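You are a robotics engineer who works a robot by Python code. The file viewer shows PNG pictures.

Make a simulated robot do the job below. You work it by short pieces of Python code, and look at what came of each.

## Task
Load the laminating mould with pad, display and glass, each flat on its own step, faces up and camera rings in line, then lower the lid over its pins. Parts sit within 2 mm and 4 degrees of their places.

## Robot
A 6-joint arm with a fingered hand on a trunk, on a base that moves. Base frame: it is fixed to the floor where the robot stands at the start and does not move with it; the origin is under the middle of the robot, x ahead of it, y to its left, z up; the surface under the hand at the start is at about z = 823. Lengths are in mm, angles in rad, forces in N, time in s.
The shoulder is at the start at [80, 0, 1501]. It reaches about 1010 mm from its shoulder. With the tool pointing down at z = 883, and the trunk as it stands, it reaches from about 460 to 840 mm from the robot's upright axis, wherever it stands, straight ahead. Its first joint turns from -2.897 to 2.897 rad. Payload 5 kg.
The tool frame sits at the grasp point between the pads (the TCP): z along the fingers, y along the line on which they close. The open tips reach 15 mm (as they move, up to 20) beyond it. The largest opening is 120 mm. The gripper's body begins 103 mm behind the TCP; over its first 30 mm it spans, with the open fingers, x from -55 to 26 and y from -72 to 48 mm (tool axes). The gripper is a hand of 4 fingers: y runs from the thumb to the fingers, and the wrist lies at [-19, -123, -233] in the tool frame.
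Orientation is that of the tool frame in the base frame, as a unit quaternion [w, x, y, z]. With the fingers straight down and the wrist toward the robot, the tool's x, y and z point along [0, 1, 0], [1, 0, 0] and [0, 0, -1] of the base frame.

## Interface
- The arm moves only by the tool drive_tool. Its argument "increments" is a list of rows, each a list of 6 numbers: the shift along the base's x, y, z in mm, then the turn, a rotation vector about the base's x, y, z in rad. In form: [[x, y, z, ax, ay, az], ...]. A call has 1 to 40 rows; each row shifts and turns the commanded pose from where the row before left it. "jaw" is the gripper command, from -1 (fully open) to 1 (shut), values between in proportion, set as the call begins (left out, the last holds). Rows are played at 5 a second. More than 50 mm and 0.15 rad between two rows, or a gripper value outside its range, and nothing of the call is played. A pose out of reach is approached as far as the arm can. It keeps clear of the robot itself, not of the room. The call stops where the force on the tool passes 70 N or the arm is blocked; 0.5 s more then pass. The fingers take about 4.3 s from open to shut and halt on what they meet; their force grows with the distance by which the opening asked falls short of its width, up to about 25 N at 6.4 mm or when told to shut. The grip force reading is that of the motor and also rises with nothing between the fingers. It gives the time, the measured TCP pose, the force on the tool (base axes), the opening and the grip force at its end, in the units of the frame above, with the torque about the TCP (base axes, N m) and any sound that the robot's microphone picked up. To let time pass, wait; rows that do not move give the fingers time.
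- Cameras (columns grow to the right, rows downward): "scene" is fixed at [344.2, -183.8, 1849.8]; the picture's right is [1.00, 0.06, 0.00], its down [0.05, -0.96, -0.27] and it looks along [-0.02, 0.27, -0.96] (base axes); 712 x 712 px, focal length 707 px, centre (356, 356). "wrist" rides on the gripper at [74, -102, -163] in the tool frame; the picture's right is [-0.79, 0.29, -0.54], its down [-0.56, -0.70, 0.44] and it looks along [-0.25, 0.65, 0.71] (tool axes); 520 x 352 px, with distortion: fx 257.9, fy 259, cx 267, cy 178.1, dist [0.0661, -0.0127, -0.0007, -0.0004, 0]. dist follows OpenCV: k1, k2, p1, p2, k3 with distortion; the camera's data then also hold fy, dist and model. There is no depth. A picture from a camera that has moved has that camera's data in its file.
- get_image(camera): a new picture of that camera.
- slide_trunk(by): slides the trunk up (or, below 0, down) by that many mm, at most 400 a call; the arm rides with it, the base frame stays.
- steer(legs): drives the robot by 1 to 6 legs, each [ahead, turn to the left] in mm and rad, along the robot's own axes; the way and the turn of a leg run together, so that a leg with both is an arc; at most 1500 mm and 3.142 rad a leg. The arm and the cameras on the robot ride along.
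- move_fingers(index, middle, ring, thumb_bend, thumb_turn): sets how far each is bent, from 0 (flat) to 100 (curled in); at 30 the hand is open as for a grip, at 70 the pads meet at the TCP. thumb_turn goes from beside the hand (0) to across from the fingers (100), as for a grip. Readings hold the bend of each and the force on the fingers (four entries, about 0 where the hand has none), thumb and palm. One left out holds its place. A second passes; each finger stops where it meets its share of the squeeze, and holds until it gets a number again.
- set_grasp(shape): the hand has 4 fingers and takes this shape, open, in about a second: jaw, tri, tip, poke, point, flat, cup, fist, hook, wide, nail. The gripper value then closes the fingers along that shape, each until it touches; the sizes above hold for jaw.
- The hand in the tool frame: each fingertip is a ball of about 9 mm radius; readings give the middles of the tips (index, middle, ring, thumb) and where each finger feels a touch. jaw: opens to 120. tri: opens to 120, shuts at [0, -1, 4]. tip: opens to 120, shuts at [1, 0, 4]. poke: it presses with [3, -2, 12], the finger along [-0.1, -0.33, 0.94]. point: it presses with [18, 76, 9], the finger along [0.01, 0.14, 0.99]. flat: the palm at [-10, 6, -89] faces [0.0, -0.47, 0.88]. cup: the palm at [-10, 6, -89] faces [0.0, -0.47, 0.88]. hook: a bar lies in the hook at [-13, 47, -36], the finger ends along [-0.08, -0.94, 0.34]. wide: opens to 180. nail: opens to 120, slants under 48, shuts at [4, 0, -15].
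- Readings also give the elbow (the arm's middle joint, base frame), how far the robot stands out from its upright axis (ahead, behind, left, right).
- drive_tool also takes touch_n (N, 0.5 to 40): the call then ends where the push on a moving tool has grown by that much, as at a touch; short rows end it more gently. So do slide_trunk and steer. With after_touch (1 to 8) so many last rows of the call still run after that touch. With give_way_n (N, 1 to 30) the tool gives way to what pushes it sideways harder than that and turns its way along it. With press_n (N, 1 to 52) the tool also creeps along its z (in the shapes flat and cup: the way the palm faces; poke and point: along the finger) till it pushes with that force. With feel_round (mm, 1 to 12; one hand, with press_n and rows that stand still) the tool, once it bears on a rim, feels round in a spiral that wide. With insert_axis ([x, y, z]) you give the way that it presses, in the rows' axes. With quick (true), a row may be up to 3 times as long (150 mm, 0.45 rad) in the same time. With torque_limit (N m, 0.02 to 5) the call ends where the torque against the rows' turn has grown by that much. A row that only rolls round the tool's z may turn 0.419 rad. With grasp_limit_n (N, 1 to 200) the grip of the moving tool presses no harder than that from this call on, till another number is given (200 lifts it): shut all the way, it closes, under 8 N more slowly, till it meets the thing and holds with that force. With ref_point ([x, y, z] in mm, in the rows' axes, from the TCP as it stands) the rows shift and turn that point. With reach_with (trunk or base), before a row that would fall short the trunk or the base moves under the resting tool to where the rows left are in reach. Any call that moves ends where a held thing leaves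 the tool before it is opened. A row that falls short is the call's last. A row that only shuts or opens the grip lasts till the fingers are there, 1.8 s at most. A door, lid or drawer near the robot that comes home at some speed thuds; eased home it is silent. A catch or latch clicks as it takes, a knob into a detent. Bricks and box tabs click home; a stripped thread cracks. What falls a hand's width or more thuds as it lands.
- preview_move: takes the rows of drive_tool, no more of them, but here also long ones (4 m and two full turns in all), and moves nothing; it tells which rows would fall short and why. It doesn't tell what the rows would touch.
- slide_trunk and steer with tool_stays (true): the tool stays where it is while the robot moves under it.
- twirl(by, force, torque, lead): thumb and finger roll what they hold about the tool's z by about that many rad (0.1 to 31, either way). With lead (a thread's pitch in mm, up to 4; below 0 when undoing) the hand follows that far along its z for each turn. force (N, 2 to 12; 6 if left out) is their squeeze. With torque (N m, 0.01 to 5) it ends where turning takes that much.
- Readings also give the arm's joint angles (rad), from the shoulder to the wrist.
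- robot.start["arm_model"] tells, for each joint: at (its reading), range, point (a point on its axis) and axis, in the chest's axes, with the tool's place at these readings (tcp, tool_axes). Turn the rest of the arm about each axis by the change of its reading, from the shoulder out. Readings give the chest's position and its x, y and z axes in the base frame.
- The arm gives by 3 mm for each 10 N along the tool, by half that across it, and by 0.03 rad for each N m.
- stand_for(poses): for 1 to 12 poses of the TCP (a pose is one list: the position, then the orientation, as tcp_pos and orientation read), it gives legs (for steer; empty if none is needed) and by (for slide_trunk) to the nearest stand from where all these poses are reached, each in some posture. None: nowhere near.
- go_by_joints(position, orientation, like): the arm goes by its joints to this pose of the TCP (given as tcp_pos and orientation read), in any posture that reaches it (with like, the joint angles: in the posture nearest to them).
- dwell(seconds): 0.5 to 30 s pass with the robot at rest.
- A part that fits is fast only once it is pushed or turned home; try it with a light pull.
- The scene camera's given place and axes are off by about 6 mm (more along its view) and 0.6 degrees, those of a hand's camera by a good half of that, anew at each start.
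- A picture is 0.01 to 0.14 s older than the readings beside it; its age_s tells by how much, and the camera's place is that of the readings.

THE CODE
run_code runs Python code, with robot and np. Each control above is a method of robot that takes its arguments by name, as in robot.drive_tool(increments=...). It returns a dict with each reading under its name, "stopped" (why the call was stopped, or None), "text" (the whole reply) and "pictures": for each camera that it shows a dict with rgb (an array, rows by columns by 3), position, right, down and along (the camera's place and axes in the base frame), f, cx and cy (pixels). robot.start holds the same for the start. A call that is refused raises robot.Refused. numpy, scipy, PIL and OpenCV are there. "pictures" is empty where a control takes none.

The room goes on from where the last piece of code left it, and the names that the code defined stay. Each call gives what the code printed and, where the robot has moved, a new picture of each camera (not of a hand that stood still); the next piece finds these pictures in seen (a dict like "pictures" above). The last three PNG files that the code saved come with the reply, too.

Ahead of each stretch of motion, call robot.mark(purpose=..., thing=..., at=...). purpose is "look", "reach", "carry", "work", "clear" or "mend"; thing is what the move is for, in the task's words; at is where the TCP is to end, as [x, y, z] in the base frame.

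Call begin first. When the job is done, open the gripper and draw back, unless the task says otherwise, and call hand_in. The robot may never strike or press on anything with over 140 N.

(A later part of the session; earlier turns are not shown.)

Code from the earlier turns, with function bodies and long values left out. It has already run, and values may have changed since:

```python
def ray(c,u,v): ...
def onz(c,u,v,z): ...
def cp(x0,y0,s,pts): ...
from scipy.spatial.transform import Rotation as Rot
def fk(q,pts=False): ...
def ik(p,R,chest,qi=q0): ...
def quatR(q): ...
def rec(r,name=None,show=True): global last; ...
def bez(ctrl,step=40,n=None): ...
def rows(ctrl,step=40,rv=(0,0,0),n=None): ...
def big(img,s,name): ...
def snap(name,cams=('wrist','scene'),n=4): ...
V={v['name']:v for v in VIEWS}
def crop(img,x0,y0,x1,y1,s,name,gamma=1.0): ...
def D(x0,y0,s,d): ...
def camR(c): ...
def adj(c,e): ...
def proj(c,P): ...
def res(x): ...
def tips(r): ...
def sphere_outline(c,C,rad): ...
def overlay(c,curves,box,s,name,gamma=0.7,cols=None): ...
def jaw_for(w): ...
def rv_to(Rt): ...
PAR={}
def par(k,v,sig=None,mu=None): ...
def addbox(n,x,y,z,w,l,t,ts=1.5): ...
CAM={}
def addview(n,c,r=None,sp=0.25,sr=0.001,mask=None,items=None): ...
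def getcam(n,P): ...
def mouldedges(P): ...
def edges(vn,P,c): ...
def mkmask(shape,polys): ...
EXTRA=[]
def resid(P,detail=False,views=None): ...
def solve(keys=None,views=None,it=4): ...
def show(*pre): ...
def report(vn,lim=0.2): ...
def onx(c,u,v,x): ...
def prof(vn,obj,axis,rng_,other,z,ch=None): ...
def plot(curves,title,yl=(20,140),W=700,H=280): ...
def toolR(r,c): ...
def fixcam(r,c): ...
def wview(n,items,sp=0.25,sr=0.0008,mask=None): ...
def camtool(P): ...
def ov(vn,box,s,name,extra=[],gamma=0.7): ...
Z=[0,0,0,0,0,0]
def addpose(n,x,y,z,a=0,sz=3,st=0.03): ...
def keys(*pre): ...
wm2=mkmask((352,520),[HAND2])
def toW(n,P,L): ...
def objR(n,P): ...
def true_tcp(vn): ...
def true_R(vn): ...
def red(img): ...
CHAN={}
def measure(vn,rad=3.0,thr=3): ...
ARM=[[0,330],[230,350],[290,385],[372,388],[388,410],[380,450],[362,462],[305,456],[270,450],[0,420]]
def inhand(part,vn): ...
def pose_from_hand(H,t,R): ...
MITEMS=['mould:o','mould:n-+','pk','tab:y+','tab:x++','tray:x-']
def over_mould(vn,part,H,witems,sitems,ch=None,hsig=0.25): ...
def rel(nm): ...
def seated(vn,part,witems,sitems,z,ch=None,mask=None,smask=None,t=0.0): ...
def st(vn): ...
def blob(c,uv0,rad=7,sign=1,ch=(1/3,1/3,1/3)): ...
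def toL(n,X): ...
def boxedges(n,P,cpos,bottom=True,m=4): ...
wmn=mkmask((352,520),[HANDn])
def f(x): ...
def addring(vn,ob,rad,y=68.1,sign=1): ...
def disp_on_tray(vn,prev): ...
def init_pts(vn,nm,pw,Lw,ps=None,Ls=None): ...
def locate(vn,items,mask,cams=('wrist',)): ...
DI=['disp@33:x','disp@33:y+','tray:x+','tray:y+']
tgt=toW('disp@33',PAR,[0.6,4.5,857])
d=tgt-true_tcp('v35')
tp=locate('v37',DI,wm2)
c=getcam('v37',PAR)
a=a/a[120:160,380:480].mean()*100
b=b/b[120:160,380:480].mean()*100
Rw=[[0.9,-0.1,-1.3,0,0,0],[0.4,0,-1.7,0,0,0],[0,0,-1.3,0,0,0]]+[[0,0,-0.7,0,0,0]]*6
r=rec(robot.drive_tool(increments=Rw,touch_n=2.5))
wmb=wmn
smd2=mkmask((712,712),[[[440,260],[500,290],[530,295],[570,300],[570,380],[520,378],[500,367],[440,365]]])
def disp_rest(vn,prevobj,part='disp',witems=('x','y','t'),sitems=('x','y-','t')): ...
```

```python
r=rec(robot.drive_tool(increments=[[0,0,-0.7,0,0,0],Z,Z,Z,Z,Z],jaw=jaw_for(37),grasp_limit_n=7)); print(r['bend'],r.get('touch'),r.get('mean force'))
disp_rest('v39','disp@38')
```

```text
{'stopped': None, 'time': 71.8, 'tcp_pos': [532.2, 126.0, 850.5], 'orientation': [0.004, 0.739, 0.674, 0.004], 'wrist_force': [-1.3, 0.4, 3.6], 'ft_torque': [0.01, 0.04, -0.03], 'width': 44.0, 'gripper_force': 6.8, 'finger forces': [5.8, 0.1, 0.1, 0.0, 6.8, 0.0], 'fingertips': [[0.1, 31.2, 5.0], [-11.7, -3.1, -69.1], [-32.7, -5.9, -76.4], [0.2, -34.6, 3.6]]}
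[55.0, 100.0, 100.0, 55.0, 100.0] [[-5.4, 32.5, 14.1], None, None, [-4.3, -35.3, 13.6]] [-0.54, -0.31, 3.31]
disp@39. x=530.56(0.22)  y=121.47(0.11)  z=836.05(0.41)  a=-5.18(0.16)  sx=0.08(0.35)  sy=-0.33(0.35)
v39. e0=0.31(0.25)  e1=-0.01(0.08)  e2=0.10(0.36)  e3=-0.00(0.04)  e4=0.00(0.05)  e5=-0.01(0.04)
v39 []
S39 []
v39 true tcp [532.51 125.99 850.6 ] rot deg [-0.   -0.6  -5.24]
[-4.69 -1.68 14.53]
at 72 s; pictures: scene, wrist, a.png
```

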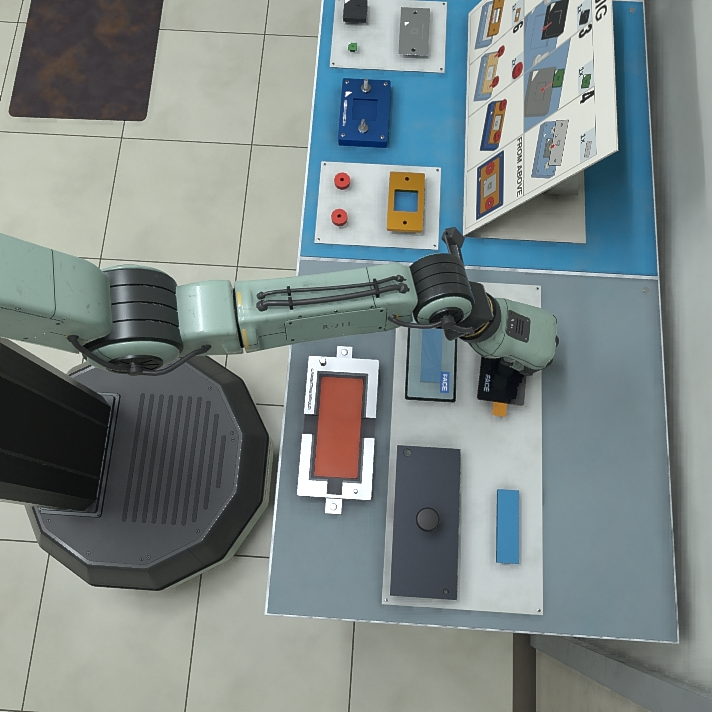

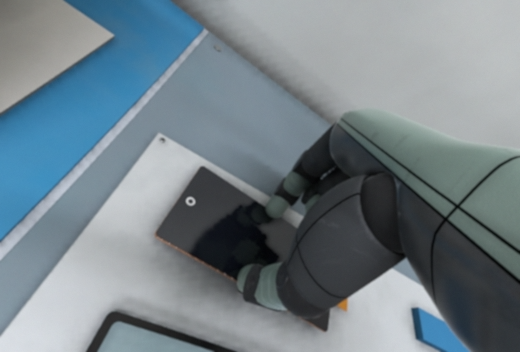

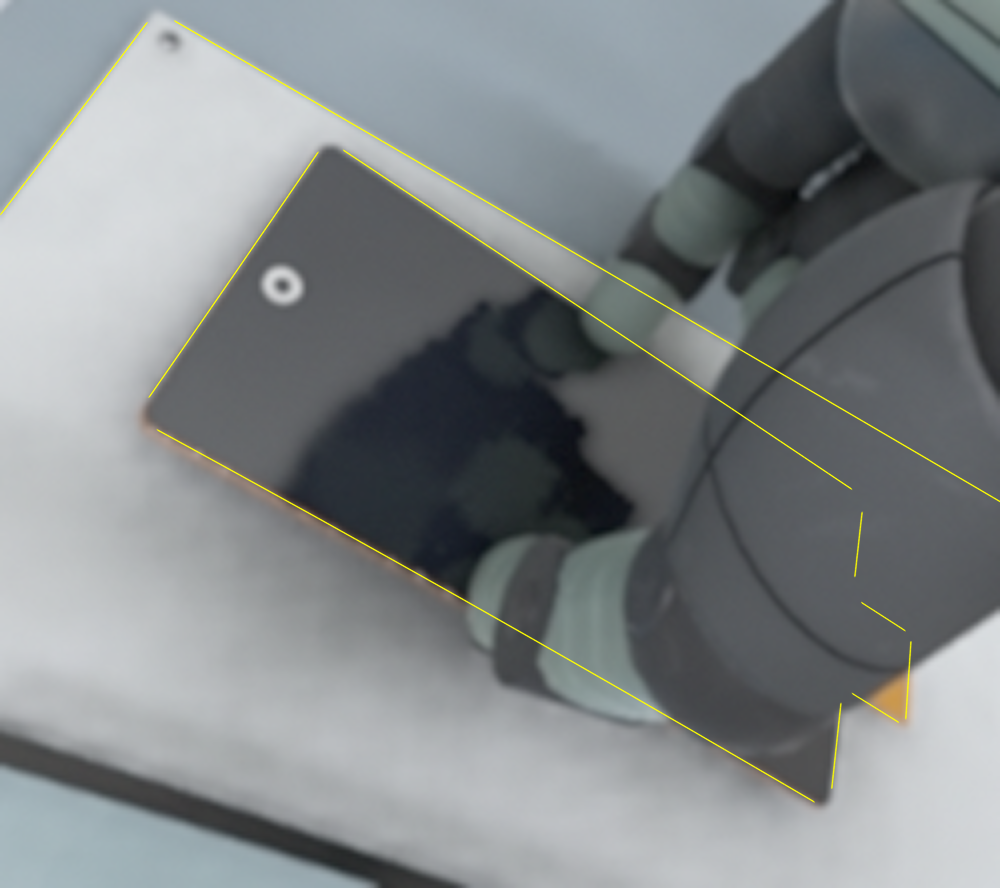

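```python
robot.mark(purpose='carry',thing='display',at=[293,0.6,850])
r=rec(robot.drive_tool(increments=[[0,0,1,0,0,0],[0,0,1.5,0,0,0],[0,0,2.5,0,0,0],[0,0,3.5,0,0,0],[0,0,3.5,0,0,0],Z,Z])); print(r['bend'],r.get('touch'),r.get('mean force'))
disp_on_tray('v40','v39')
```

```text
{'stopped': None, 'time': 73.5, 'tcp_pos': [531.4, 124.9, 860.0], 'orientation': [0.004, 0.738, 0.674, 0.003], 'wrist_force': [0.2, 0.8, 0.0], 'ft_torque': [0.01, 0.01, 0.02], 'width': 43.3, 'gripper_force': 7.3, 'finger forces': [5.1, 0.0, 0.0, 0.0, 5.2, 0.1], 'fingertips': [[0.1, 31.2, 5.0], [-11.7, -3.1, -69.1], [-32.8, -6.2, -77.8], [0.2, -34.6, 3.6]]}
[54.0, 100.0, 100.0, 55.0, 100.0] [[-7.0, 32.4, 13.6], None, None, [-7.3, -36.5, 13.8]] [-0.1, 0.01, -0.25]
disp@40. x=529.95(0.22)  y=120.57(0.11)  z=845.62(0.43)  a=-4.99(0.14)  sx=0.16(0.34)  sy=-3.87(0.33)
v40. e0=0.34(0.24)  e1=0.22(0.08)  e2=0.43(0.38)  e3=-0.01(0.04)  e4=0.00(0.05)  e5=-0.01(0.04)
v40 []
S40 []
v40 true tcp [531.74 125.12 860.43] rot deg [-0.01 -0.51 -5.16]
in hand [-4.69 -1.68 14.53] -> [-4.69 -1.5  14.8 ] [-0.17 -3.53 -0.14]
at 74 s; pictures: scene, wrist, a.png
```

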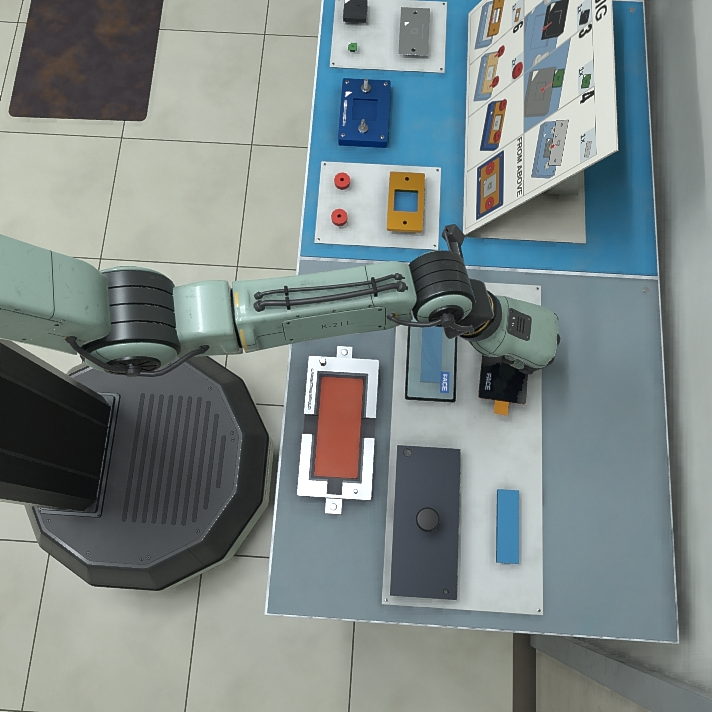

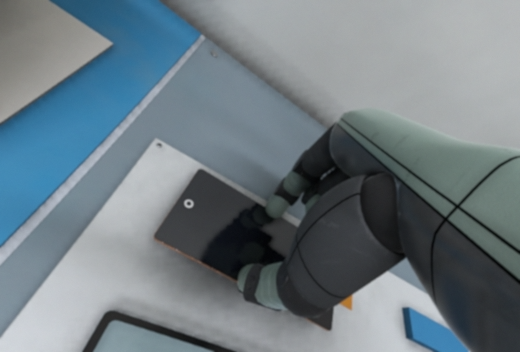

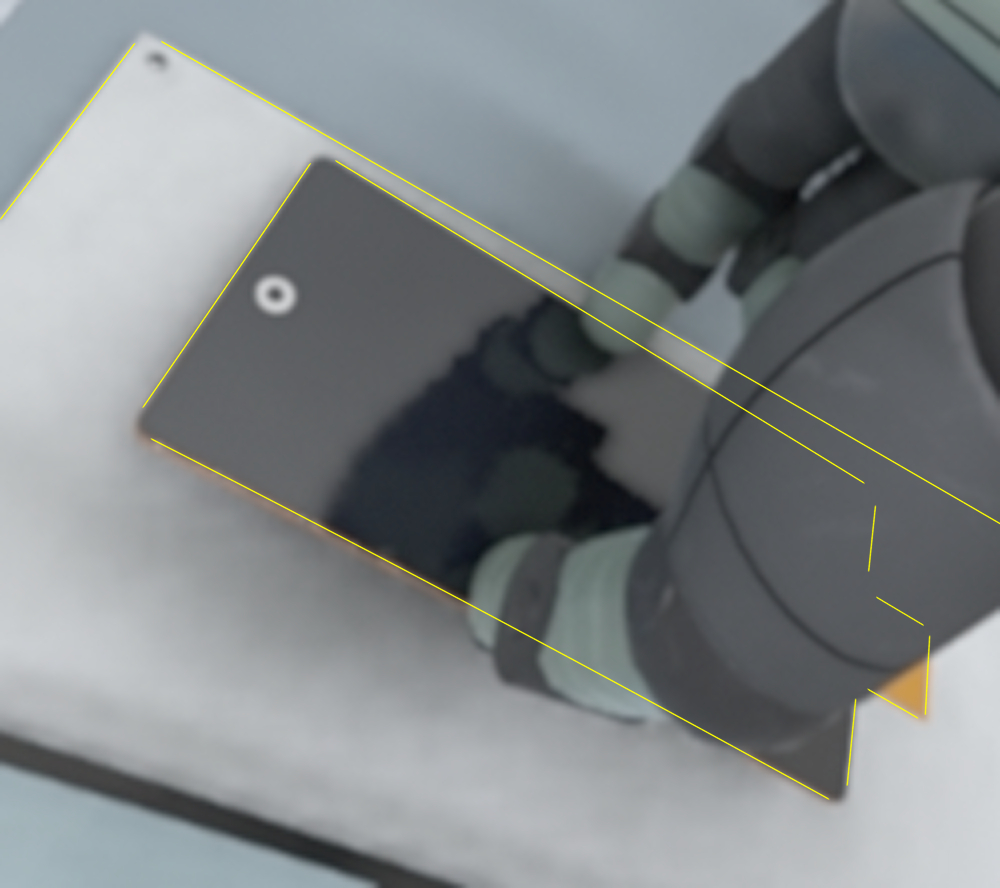

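```python
r=rec(robot.dwell(seconds=1.0)); print(r['bend'],r.get('touch'),r.get('mean force'))
disp_on_tray('v41','v40')
```

```text
{'stopped': None, 'time': 74.5, 'tcp_pos': [531.3, 124.8, 859.9], 'orientation': [0.004, 0.738, 0.674, 0.003], 'wrist_force': [0.4, -0.2, -0.2], 'ft_torque': [0.01, 0.03, -0.01], 'width': 43.3, 'gripper_force': 7.0, 'finger forces': [5.1, 0.1, 0.0, 0.0, 5.2, 0.0], 'fingertips': [[0.1, 31.2, 5.0], [-11.7, -3.1, -69.1], [-32.8, -6.2, -77.8], [0.2, -34.6, 3.6]]}
[54.0, 100.0, 100.0, 55.0, 100.0] [[-6.8, 32.3, 13.6], None, None, [-7.5, -36.4, 14.3]] [-0.1, -0.14, -0.23]
disp@41. x=529.78(0.22)  y=120.53(0.11)  z=845.58(0.43)  a=-4.99(0.14)  sx=0.20(0.34)  sy=-3.88(0.33)
v41. e0=0.25(0.24)  e1=0.28(0.08)  e2=0.51(0.37)  e3=-0.01(0.04)  e4=0.00(0.05)  e5=-0.02(0.04)
v41 []
S41 []
v41 true tcp [531.55 125.08 860.41] rot deg [-0.01 -0.51 -5.16]
in hand [-4.69 -1.5  14.8 ] -> [-4.69 -1.49 14.82] [-0.03 -0.01  0.  ]
at 75 s; pictures: scene, wrist, a.png
```

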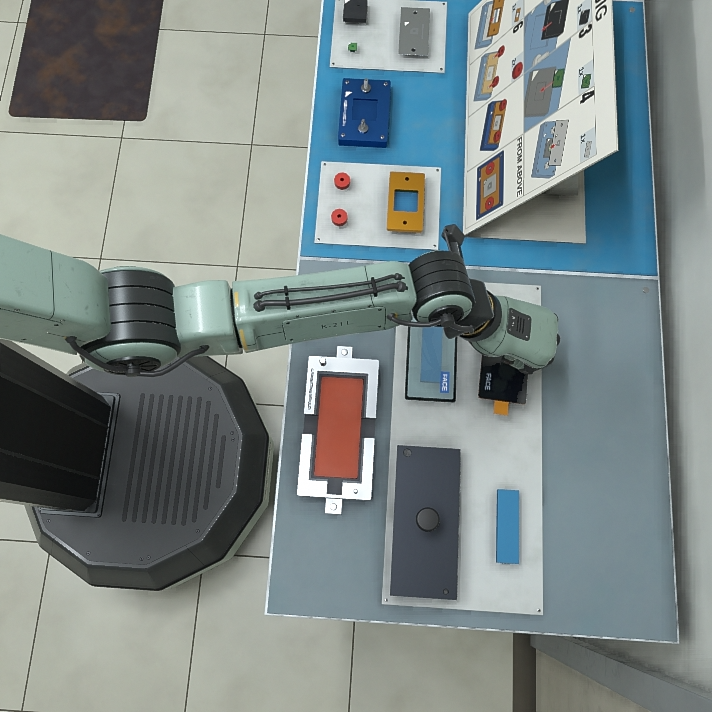

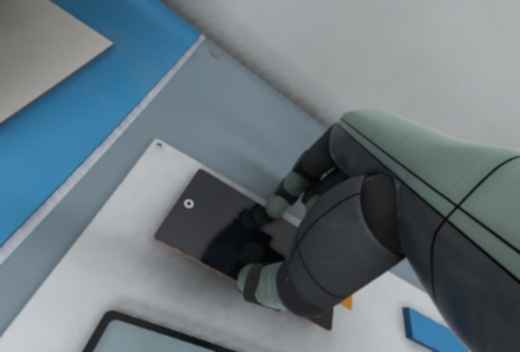

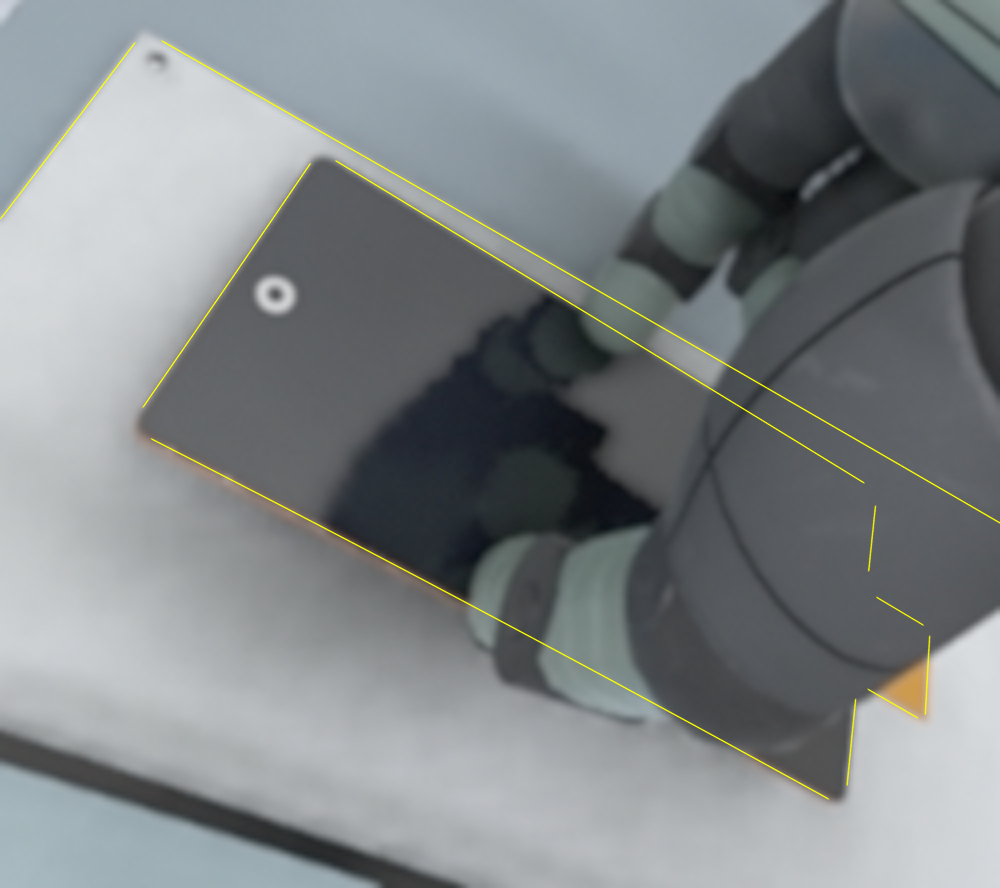

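```python
def Robj(a,sx,sy): return objR('o',{'o.a':np.radians(a),'o.sx':np.radians(sx),'o.sy':np.radians(sy)})
def plan(nm,vn,dx,dy,z,yaw=0,sx=0,sy=0):
    H=inhand(nm,vn); Ro=Robj(np.degrees(PAR['mould.a'])+yaw,sx,sy); Rt=Ro@H[1].T
    t=np.array([PAR['mould.x']+dx,PAR['mould.y']+dy,z])-Rt@H[0]
    return t,Rot.from_matrix(Rt@true_R(vn).T).as_rotvec()
HD=inhand('disp@41','v41')
t,rv=plan('disp@41','v41',3.0,2.5,847.5,yaw=-0.4,sx=0.2,sy=-1.5); print(t,np.degrees(rv))
p=true_tcp('v41'); ctrl=[p,p+[0,0,32],p+[-20,-10,28],t+[20,10,30],t+[0,0,34],t]
d,_=bez(ctrl,32); print((p+np.cumsum(d,0)).round(0).tolist())
robot.mark(purpose='carry',thing='display',at=[float(t[0]-3),float(t[1]-2.5),850.5])
r=rec(robot.drive_tool(increments=rows(ctrl,32,rv=rv))); print(r.get('touch'),r['joint angles'])
pc=snap('v42')
crop(pc['wrist']['rgb'],80,110,380,352,4,'a.png',0.6)
crop(pc['scene']['rgb'],290,340,390,520,6,'b.png',0.6)
```

```text
[295.79   2.44 862.51] [ 2.38 -0.11  4.66]
[[531.0, 125.0, 865.0], [527.0, 123.0, 875.0], [512.0, 115.0, 882.0], [491.0, 104.0, 886.0], [467.0, 92.0, 888.0], [441.0, 78.0, 889.0], [413.0, 64.0, 890.0], [386.0, 49.0, 890.0], [359.0, 36.0, 890.0], [335.0, 23.0, 888.0], [315.0, 12.0, 885.0], [300.0, 5.0, 877.0], [296.0, 3.0, 867.0], [296.0, 2.0, 863.0]]
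{'stopped': None, 'time': 77.7, 'tcp_pos': [296.7, 3.4, 863.3], 'orientation': [-0.011, 0.711, 0.703, 0.015], 'wrist_force': [-0.2, 0.4, -0.1], 'ft_torque': [0.01, 0.01, 0.0], 'width': 43.3, 'gripper_force': 6.7, 'finger forces': [5.1, 0.0, 0.0, 0.0, 5.2, 0.1], 'fingertips': [[0.1, 31.2, 5.0], [-11.7, -3.1, -69.1], [-32.8, -6.2, -77.8], [0.2, -34.6, 3.6]]}
[[-6.9, 32.9, 14.3], None, None, [-6.7, -36.1, 13.4]] [0.082, -0.236, 0.0, 1.916, 0.086, -1.035, -0.08]
at 78 s; pictures: scene, wrist, a.png, b.png
```

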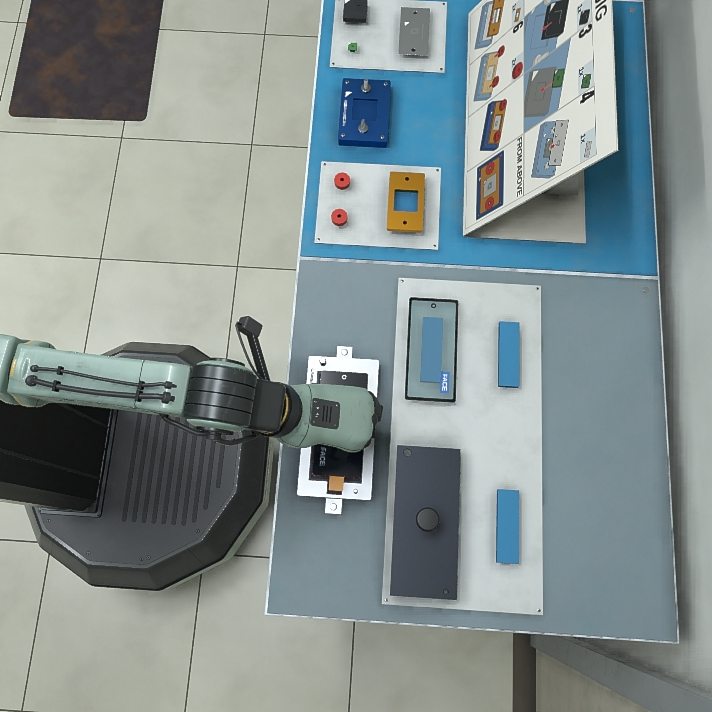

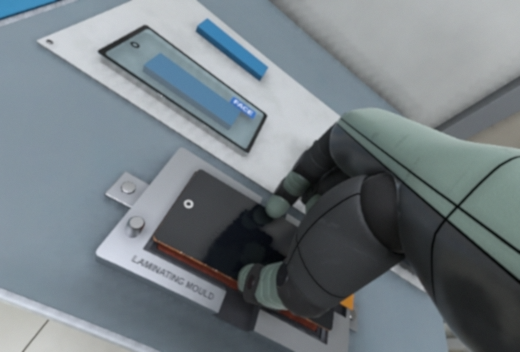

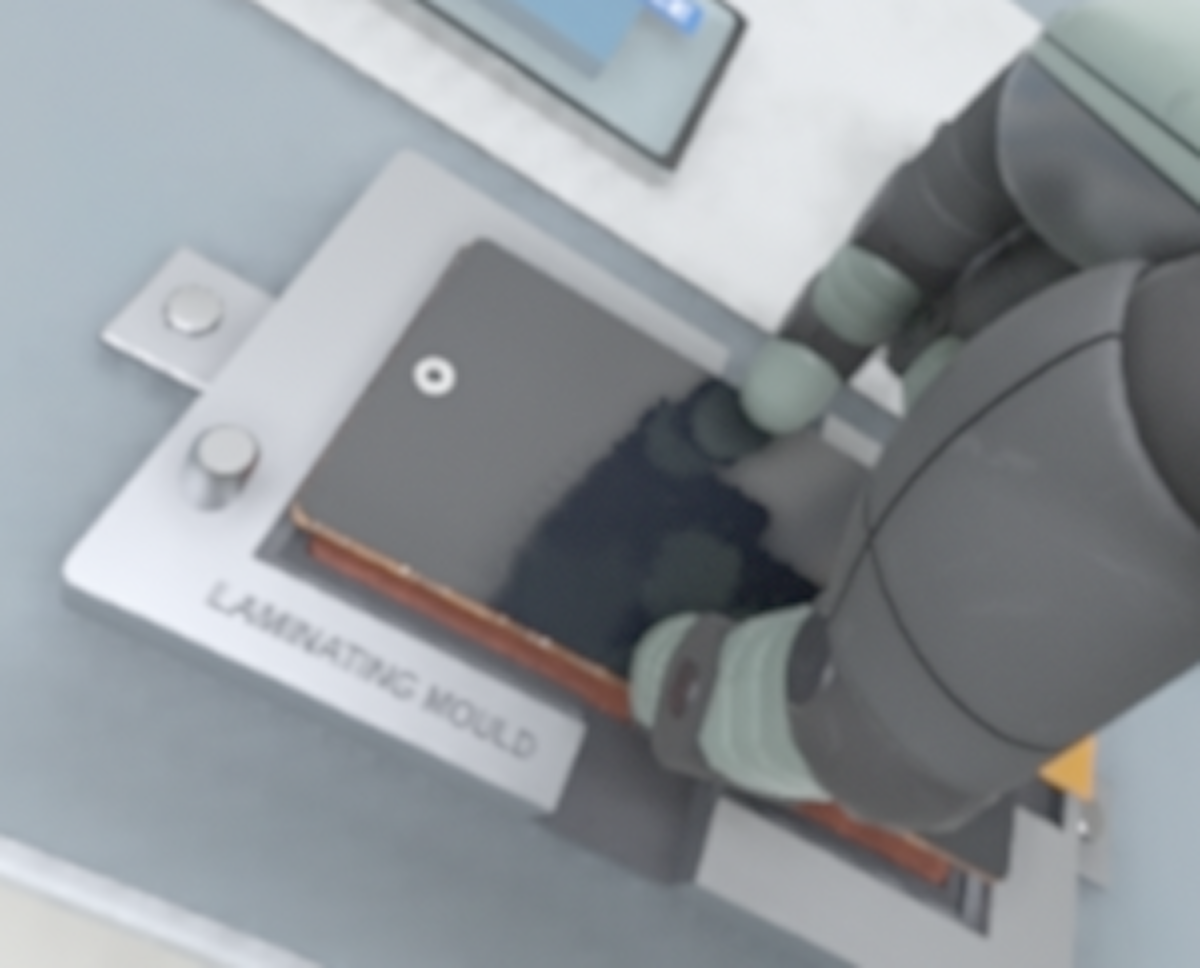

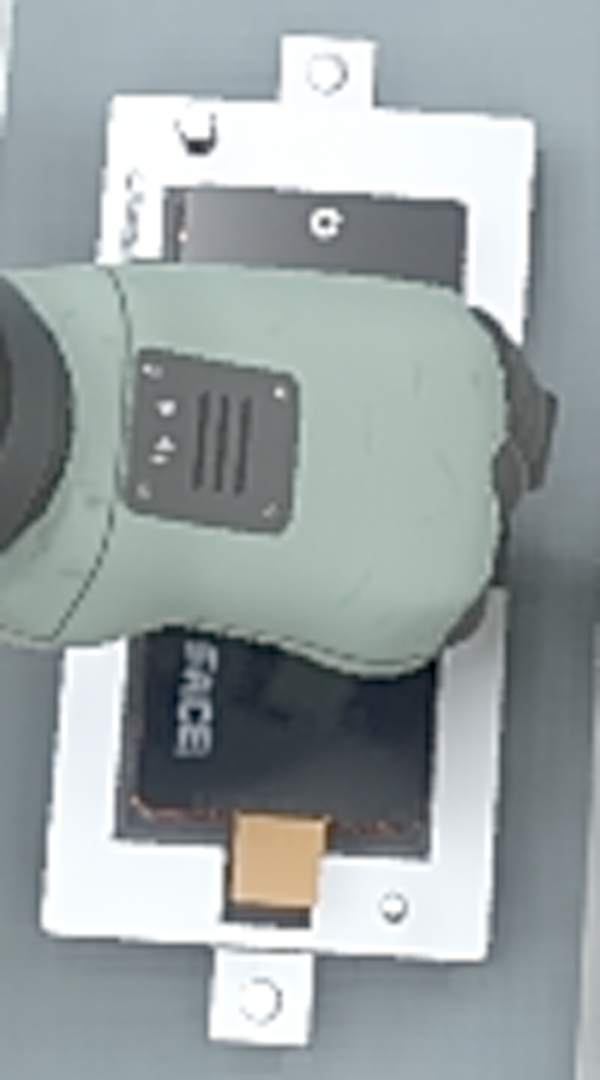

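```python
ARM2=[[0,325],[230,345],[290,380],[372,383],[388,405],[380,448],[362,458],[305,452],[270,448],[0,420]]
sm2=mkmask((712,712),[ARM2,ARM])
def over2(vn,part,H,witems,sitems,rings,ch=None,hs=(0.4,0.4,0.3,0.008,0.004,0.015),mask=None,ry=68.1,sign=1,see=False):
    if vn not in V: snap(vn)
    nm=part+'@'+vn[1:]; sn='S'+vn[1:]
    wview(vn,MITEMS+[nm+':'+e for e in witems],sp=0.8,mask=wmn if mask is None else mask); CAM[vn]['held']=nm
    p,a,sx,sy=pose_from_hand(H,true_tcp(vn),true_R(vn))
    addpose(nm,*p,a=a,st=0.14); PAR[nm+'.sx']=sx; PAR[nm+'.sy']=sy
    addview(sn,V[vn]['pics']['scene'],mask=sm2,items=[nm+':'+e for e in sitems])
    if ch: CHAN[(sn,nm)]=ch
    def con(P):
        t=np.array(CAM[vn]['r']['tcp_pos'])+[P['%s.e%d'%(vn,i)] for i in range(3)]
        R=Rot.from_rotvec([P['%s.e%d'%(vn,i)] for i in (3,4,5)]).as_matrix()@CAM[vn]['c']['toolR']
        p,a,sx,sy=pose_from_hand(H,t,R)
        return np.array([P[nm+'.x']-p[0],P[nm+'.y']-p[1],P[nm+'.z']-p[2],P[nm+'.a']-a,P[nm+'.sx']-sx,P[nm+'.sy']-sy])/hs
    EXTRA[:]=[con]
    CAM[vn]['items']=MITEMS; measure(vn,3); solve(keys(nm+'.',vn+'.'),[vn],it=3)
    CAM[vn]['items']=MITEMS+[nm+':'+e for e in witems]
    fs=[addring(v,nm,rad,ry,sign) for v,rad in zip((vn,sn),rings) if rad]
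    solve(keys(nm+'.',vn+'.'),[vn],it=2)
    for rad in(2,1.5):
        measure(vn,rad); measure(sn,1.5); chi=solve(keys(nm+'.',vn+'.'),[vn,sn],it=3)
    show(nm+'.',vn+'.'); report(vn); report(sn); print('hand con',con(PAR)*hs*[1,1,1,57,57,57],'rings',[f(PAR)*0.15 for f in fs])
    rel(nm); return nm
DW=['t']; DS=['t']
nm=over2('v42','disp',HD,DW,DS,(8,4),ch=[1,0,-1])
```

```text
disp@42. x=293.94(0.12)  y=-1.35(0.09)  z=848.57(0.29)  a=-0.26(0.08)  sx=-0.02(0.23)  sy=-0.96(0.35)
v42. e0=-0.55(0.05)  e1=-0.67(0.05)  e2=0.19(0.11)  e3=-0.01(0.04)  e4=0.02(0.04)  e5=0.02(0.03)
v42 []
S42 []
hand con [-0.75  0.04  0.07  0.15 -0.01  0.8 ] rings [array([0.  , 0.01]), array([0.11, 0.06])]
disp@42 minus mould: dx 2.55 dy 2.77 dz(top) 9.18 yaw -0.31 deg
at 78 s; pictures: none, as the robot has not moved
```

```python
nm=over2('v42','disp',HD,['t','x+'],DS,(8,4),ch=[1,0,-1],hs=(1,1,1,0.008,0.006,0.015))
HD=inhand(nm,'v42'); print(HD[0])
d=rel(nm); dz=841.3-PAR[nm+'.z']
r=rec(robot.drive_tool(increments=rows([[0,0,0],[-d[0]*0.6,-d[1]*0.6,dz*0.4],[-d[0]+0.15,-d[1]+0.15,dz]],rv=[0,0,-d[3]*0.8],n=4),touch_n=3)); print(r['joint angles'],r.get('touch'))
nm=over2('v43','disp',HD,DW,DS,(8,4),ch=[1,0,-1])
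crop(V['v43']['pics']['wrist']['rgb'],110,130,380,352,4,'a.png',0.6)
crop(V['v43']['pics']['scene']['rgb'],290,340,390,520,6,'b.png',0.6)
```

```text
disp@42. x=293.92(0.11)  y=-1.40(0.09)  z=849.85(0.21)  a=-0.21(0.08)  sx=-0.22(0.26)  sy=-2.00(0.15)
v42. e0=-0.54(0.05)  e1=-0.68(0.05)  e2=0.16(0.11)  e3=-0.00(0.04)  e4=0.02(0.04)  e5=0.03(0.03)
v42 []
S42 [('disp@42:ty', 8, -0.21, 0.11)]
hand con [-0.78 -0.    1.38  0.19 -0.21 -0.23] rings [array([0.05, 0.12]), array([0.05, 0.1 ])]
disp@42 minus mould: dx 2.53 dy 2.72 dz(top) 10.46 yaw -0.26 deg
[-4.65 -2.26 13.44]
disp@42 minus mould: dx 2.53 dy 2.72 dz(top) 10.46 yaw -0.26 deg
{'stopped': None, 'time': 78.9, 'tcp_pos': [295.1, 0.3, 853.2], 'orientation': [-0.011, 0.711, 0.703, 0.015], 'wrist_force': [0.0, 0.8, -0.8], 'ft_torque': [-0.02, -0.02, -0.01], 'width': 43.3, 'gripper_force': 7.1, 'finger forces': [5.2, 0.0, 0.0, 0.0, 5.3, 0.1], 'fingertips': [[0.1, 31.2, 5.0], [-11.7, -3.1, -69.1], [-32.8, -6.2, -77.8], [0.2, -34.6, 3.6]]}
[0.091, -0.239, 0.0, 1.892, 0.094, -1.007, -0.094] [[-6.5, 33.1, 14.2], None, None, [-7.1, -36.4, 13.8]]
disp@43. x=291.84(0.12)  y=-4.02(0.09)  z=840.02(0.29)  a=-0.15(0.08)  sx=-0.27(0.23)  sy=-1.70(0.34)
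v43. e0=-1.11(0.05)  e1=-0.25(0.04)  e2=0.57(0.10)  e3=-0.03(0.04)  e4=0.03(0.04)  e5=0.02(0.03)
v43 []
S43 [('disp@43:ty', 8, -0.22, 0.06)]
hand con [ 0.11  0.06 -0.14  0.07  0.    0.33] rings [array([ 0.06, -0.04]), array([-0.15,  0.18])]
disp@43 minus mould: dx 0.45 dy 0.10 dz(top) 0.63 yaw -0.21 deg
at 79 s; pictures: scene, wrist, a.png, b.png
```

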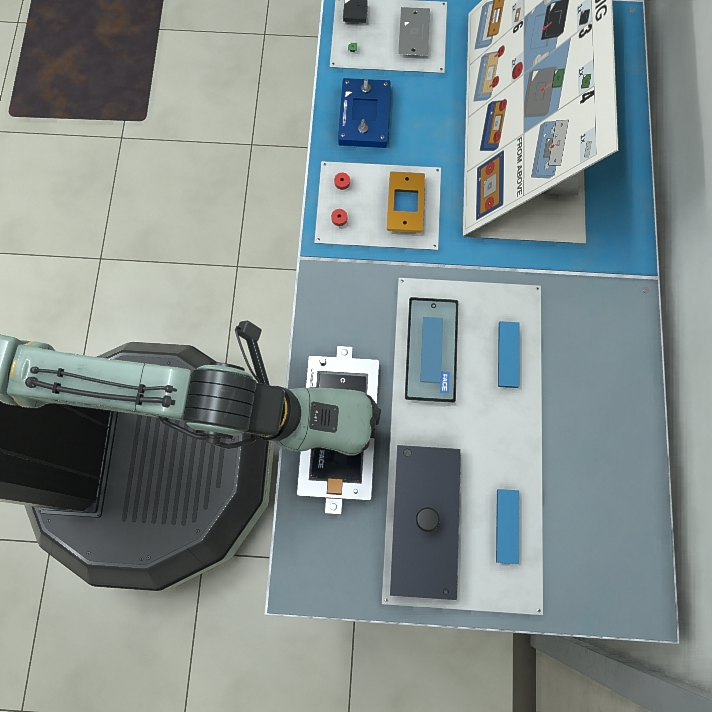

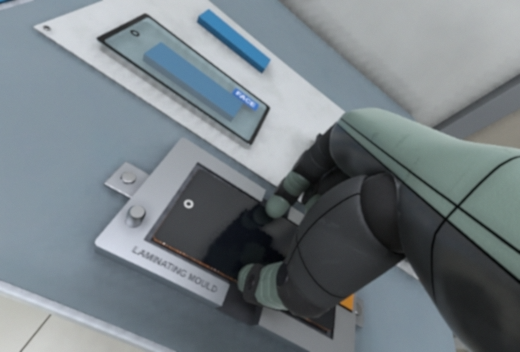

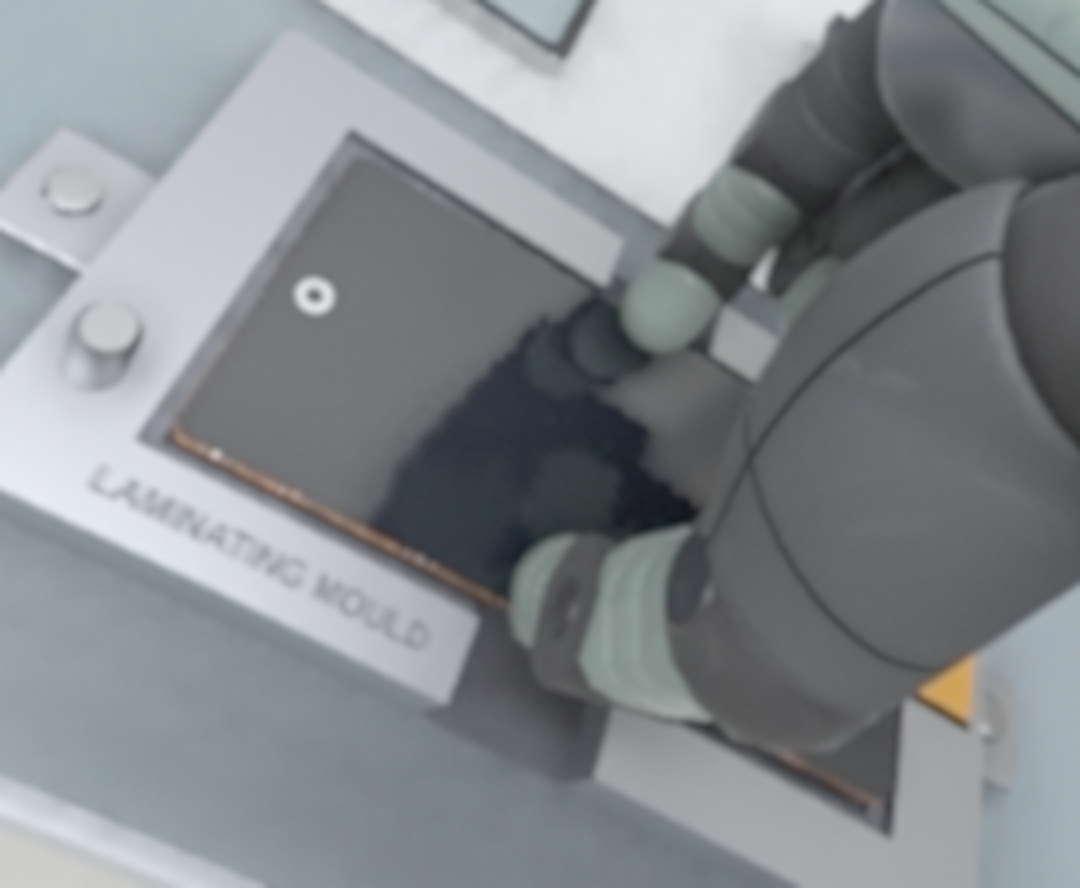

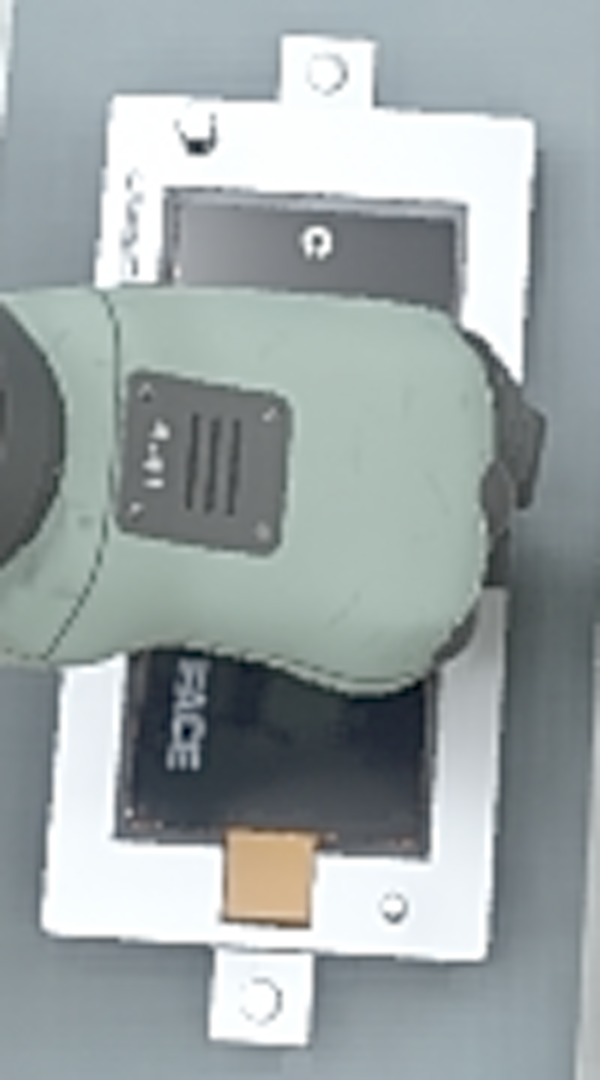

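```python
r=rec(robot.drive_tool(increments=[[-0.5,-0.1,-0.3,0,0,0.002],[-0.05,0,-0.7,0,0,0]],touch_n=3)); print(r['joint angles'],r.get('touch'))
nm=over2('v44','disp',HD,DW,DS,(8,4),ch=[1,0,-1])
def ringpx(vn): return blob(CAM[vn]['c'],(188.3,203.5),8)
print([ringpx(v) for v in('v41','v42','v43','v44')])
```

```text
{'stopped': None, 'time': 79.5, 'tcp_pos': [293.1, 1.6, 853.7], 'orientation': [-0.01, 0.711, 0.703, 0.016], 'wrist_force': [0.8, -0.2, 0.0], 'ft_torque': [-0.01, -0.01, 0.03], 'width': 43.3, 'gripper_force': 6.3, 'finger forces': [5.1, 0.1, 0.0, 0.1, 5.2, 0.0], 'fingertips': [[0.1, 31.2, 5.0], [-11.7, -3.1, -69.1], [-32.8, -6.2, -77.8], [0.2, -34.6, 3.6]]}
[0.093, -0.243, 0.0, 1.894, 0.094, -1.007, -0.094] [[-6.5, 32.8, 13.3], None, None, [-7.3, -36.1, 13.8]]
disp@44. x=291.42(0.11)  y=-4.18(0.09)  z=840.00(0.20)  a=-0.10(0.08)  sx=-0.22(0.23)  sy=-2.03(0.15)
v44. e0=0.17(0.06)  e1=-1.66(0.04)  e2=0.05(0.10)  e3=-0.07(0.04)  e4=0.05(0.04)  e5=0.09(0.03)
v44 []
S44 []
hand con [ 0.39  0.01 -0.13  0.14 -0.    0.  ] rings [array([0.09, 0.01]), array([-0.12,  0.07])]
disp@44 minus mould: dx 0.02 dy -0.06 dz(top) 0.62 yaw -0.15 deg
[array([188.35, 203.23]), array([188.14, 203.52]), array([188.16, 203.48]), array([188.18, 203.48])]
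at 80 s; pictures: scene, wrist
```

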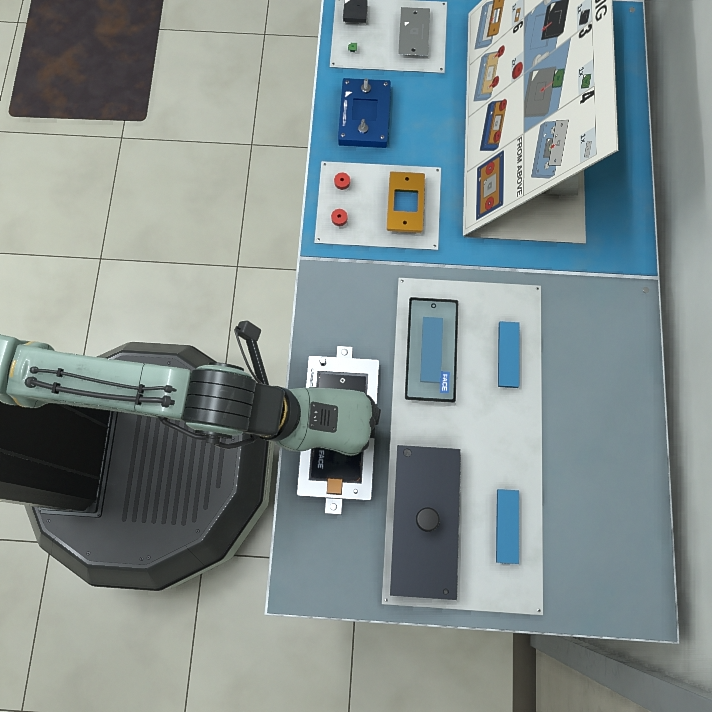

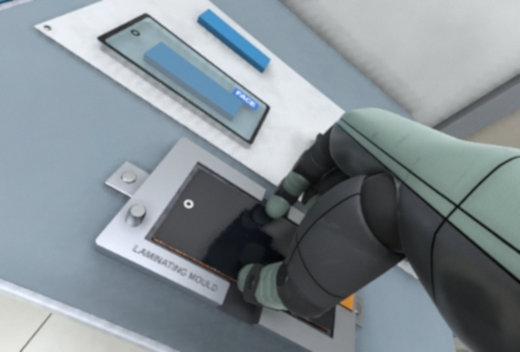

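```python
r=rec(robot.drive_tool(increments=[[0,0,-0.7,0,0,0],[0,0,-0.6,0,0,0]],touch_n=3)); print(r['joint angles'],r.get('touch'))
nm=over2('v45','disp',HD,DW,DS,(8,4),ch=[1,0,-1])
print([ringpx(v) for v in('v44','v45')])
```

```text
{'stopped': None, 'time': 80.1, 'tcp_pos': [293.8, -0.1, 852.5], 'orientation': [-0.011, 0.711, 0.703, 0.015], 'wrist_force': [0.7, -1.0, 0.2], 'ft_torque': [0.03, 0.01, -0.03], 'width': 43.3, 'gripper_force': 6.9, 'finger forces': [5.1, 0.0, 0.0, 0.0, 5.2, 0.0], 'fingertips': [[0.1, 31.2, 5.0], [-11.7, -3.1, -69.1], [-32.8, -6.2, -77.8], [0.2, -34.6, 3.6]]}
[0.093, -0.243, 0.0, 1.89, 0.094, -1.004, -0.096] [[-6.6, 32.4, 13.5], None, None, [-7.5, -35.8, 14.0]]
disp@45. x=291.37(0.10)  y=-4.29(0.09)  z=838.83(0.19)  a=-0.07(0.08)  sx=-0.23(0.23)  sy=-2.07(0.14)
v45. e0=-0.54(0.05)  e1=-0.04(0.04)  e2=0.07(0.10)  e3=-0.03(0.04)  e4=0.04(0.04)  e5=0.03(0.03)
v45 []
S45 []
hand con [ 0.34 -0.02 -0.13  0.14 -0.01 -0.06] rings [array([0.09, 0.05]), array([-0.04, -0.08])]
disp@45 minus mould: dx -0.03 dy -0.17 dz(top) -0.56 yaw -0.13 deg
[array([188.18, 203.48]), array([188.16, 203.54])]
at 80 s; pictures: scene, wrist
```

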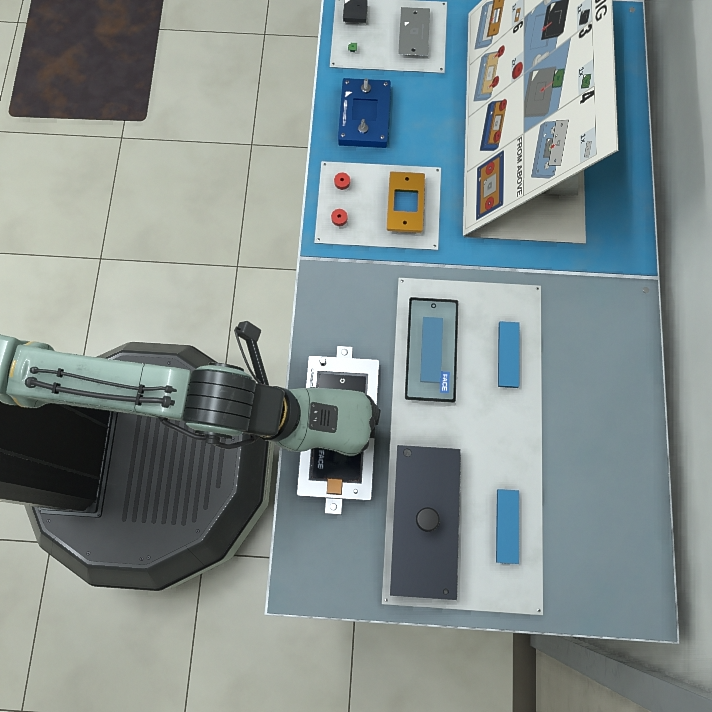

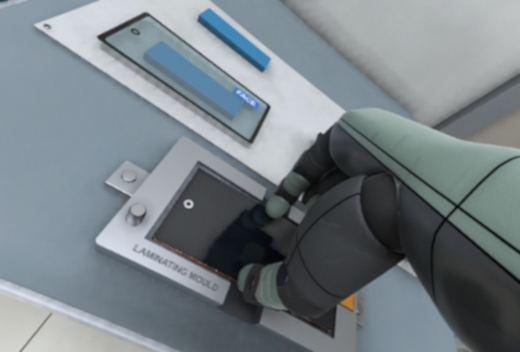

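```python
r=rec(robot.drive_tool(increments=[[0,0.02,-0.7,0,0,0]]*6,touch_n=2.5)); print(r['joint angles'],r.get('touch'))
nm=over2('v46','disp',HD,DW,DS,(8,4),ch=[1,0,-1],hs=(0.6,0.6,0.4,0.01,0.01,0.05))
print([ringpx(v) for v in('v45','v46')])
crop(V['v46']['pics']['wrist']['rgb'],110,130,380,352,5,'a.png',0.6)
crop(V['v46']['pics']['scene']['rgb'],290,340,390,520,6,'b.png',0.6)
```

```text
{'stopped': "stopped in row 6: the force on the tool changed by as much as was asked; the commanded pose now lies on the row's line, as far along as the tool got", 'time': 82.0, 'tcp_pos': [295.1, -0.3, 849.4], 'orientation': [-0.01, 0.711, 0.703, 0.016], 'wrist_force': [-0.8, 0.0, 0.8], 'ft_torque': [-0.02, -0.05, 0.02], 'width': 43.3, 'gripper_force': 7.5, 'finger forces': [7.5, 0.0, 0.0, 0.0, 5.5, 0.0], 'fingertips': [[0.1, 31.2, 5.0], [-11.7, -3.1, -69.1], [-32.8, -6.2, -77.8], [0.2, -34.6, 3.6]]}
[0.094, -0.241, 0.0, 1.878, 0.098, -0.991, -0.099] [[-5.4, 32.7, 13.8], None, None, [-7.1, -36.5, 14.3]]
disp@46. x=291.73(0.13)  y=-4.52(0.09)  z=835.50(0.38)  a=-0.07(0.09)  sx=-0.16(0.57)  sy=-0.54(0.42)
v46. e0=-1.44(0.05)  e1=-0.27(0.04)  e2=-0.32(0.08)  e3=-0.01(0.03)  e4=0.03(0.04)  e5=-0.02(0.03)
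v46 []
S46 []
hand con [0.3  0.18 0.02 0.14 0.01 1.48] rings [array([-0.02, -0.02]), array([-0.02,  0.02])]
disp@46 minus mould: dx 0.34 dy -0.40 dz(top) -3.89 yaw -0.12 deg
[array([188.16, 203.54]), array([188.75, 202.41])]
at 82 s; pictures: scene, wrist, a.png, b.png
```

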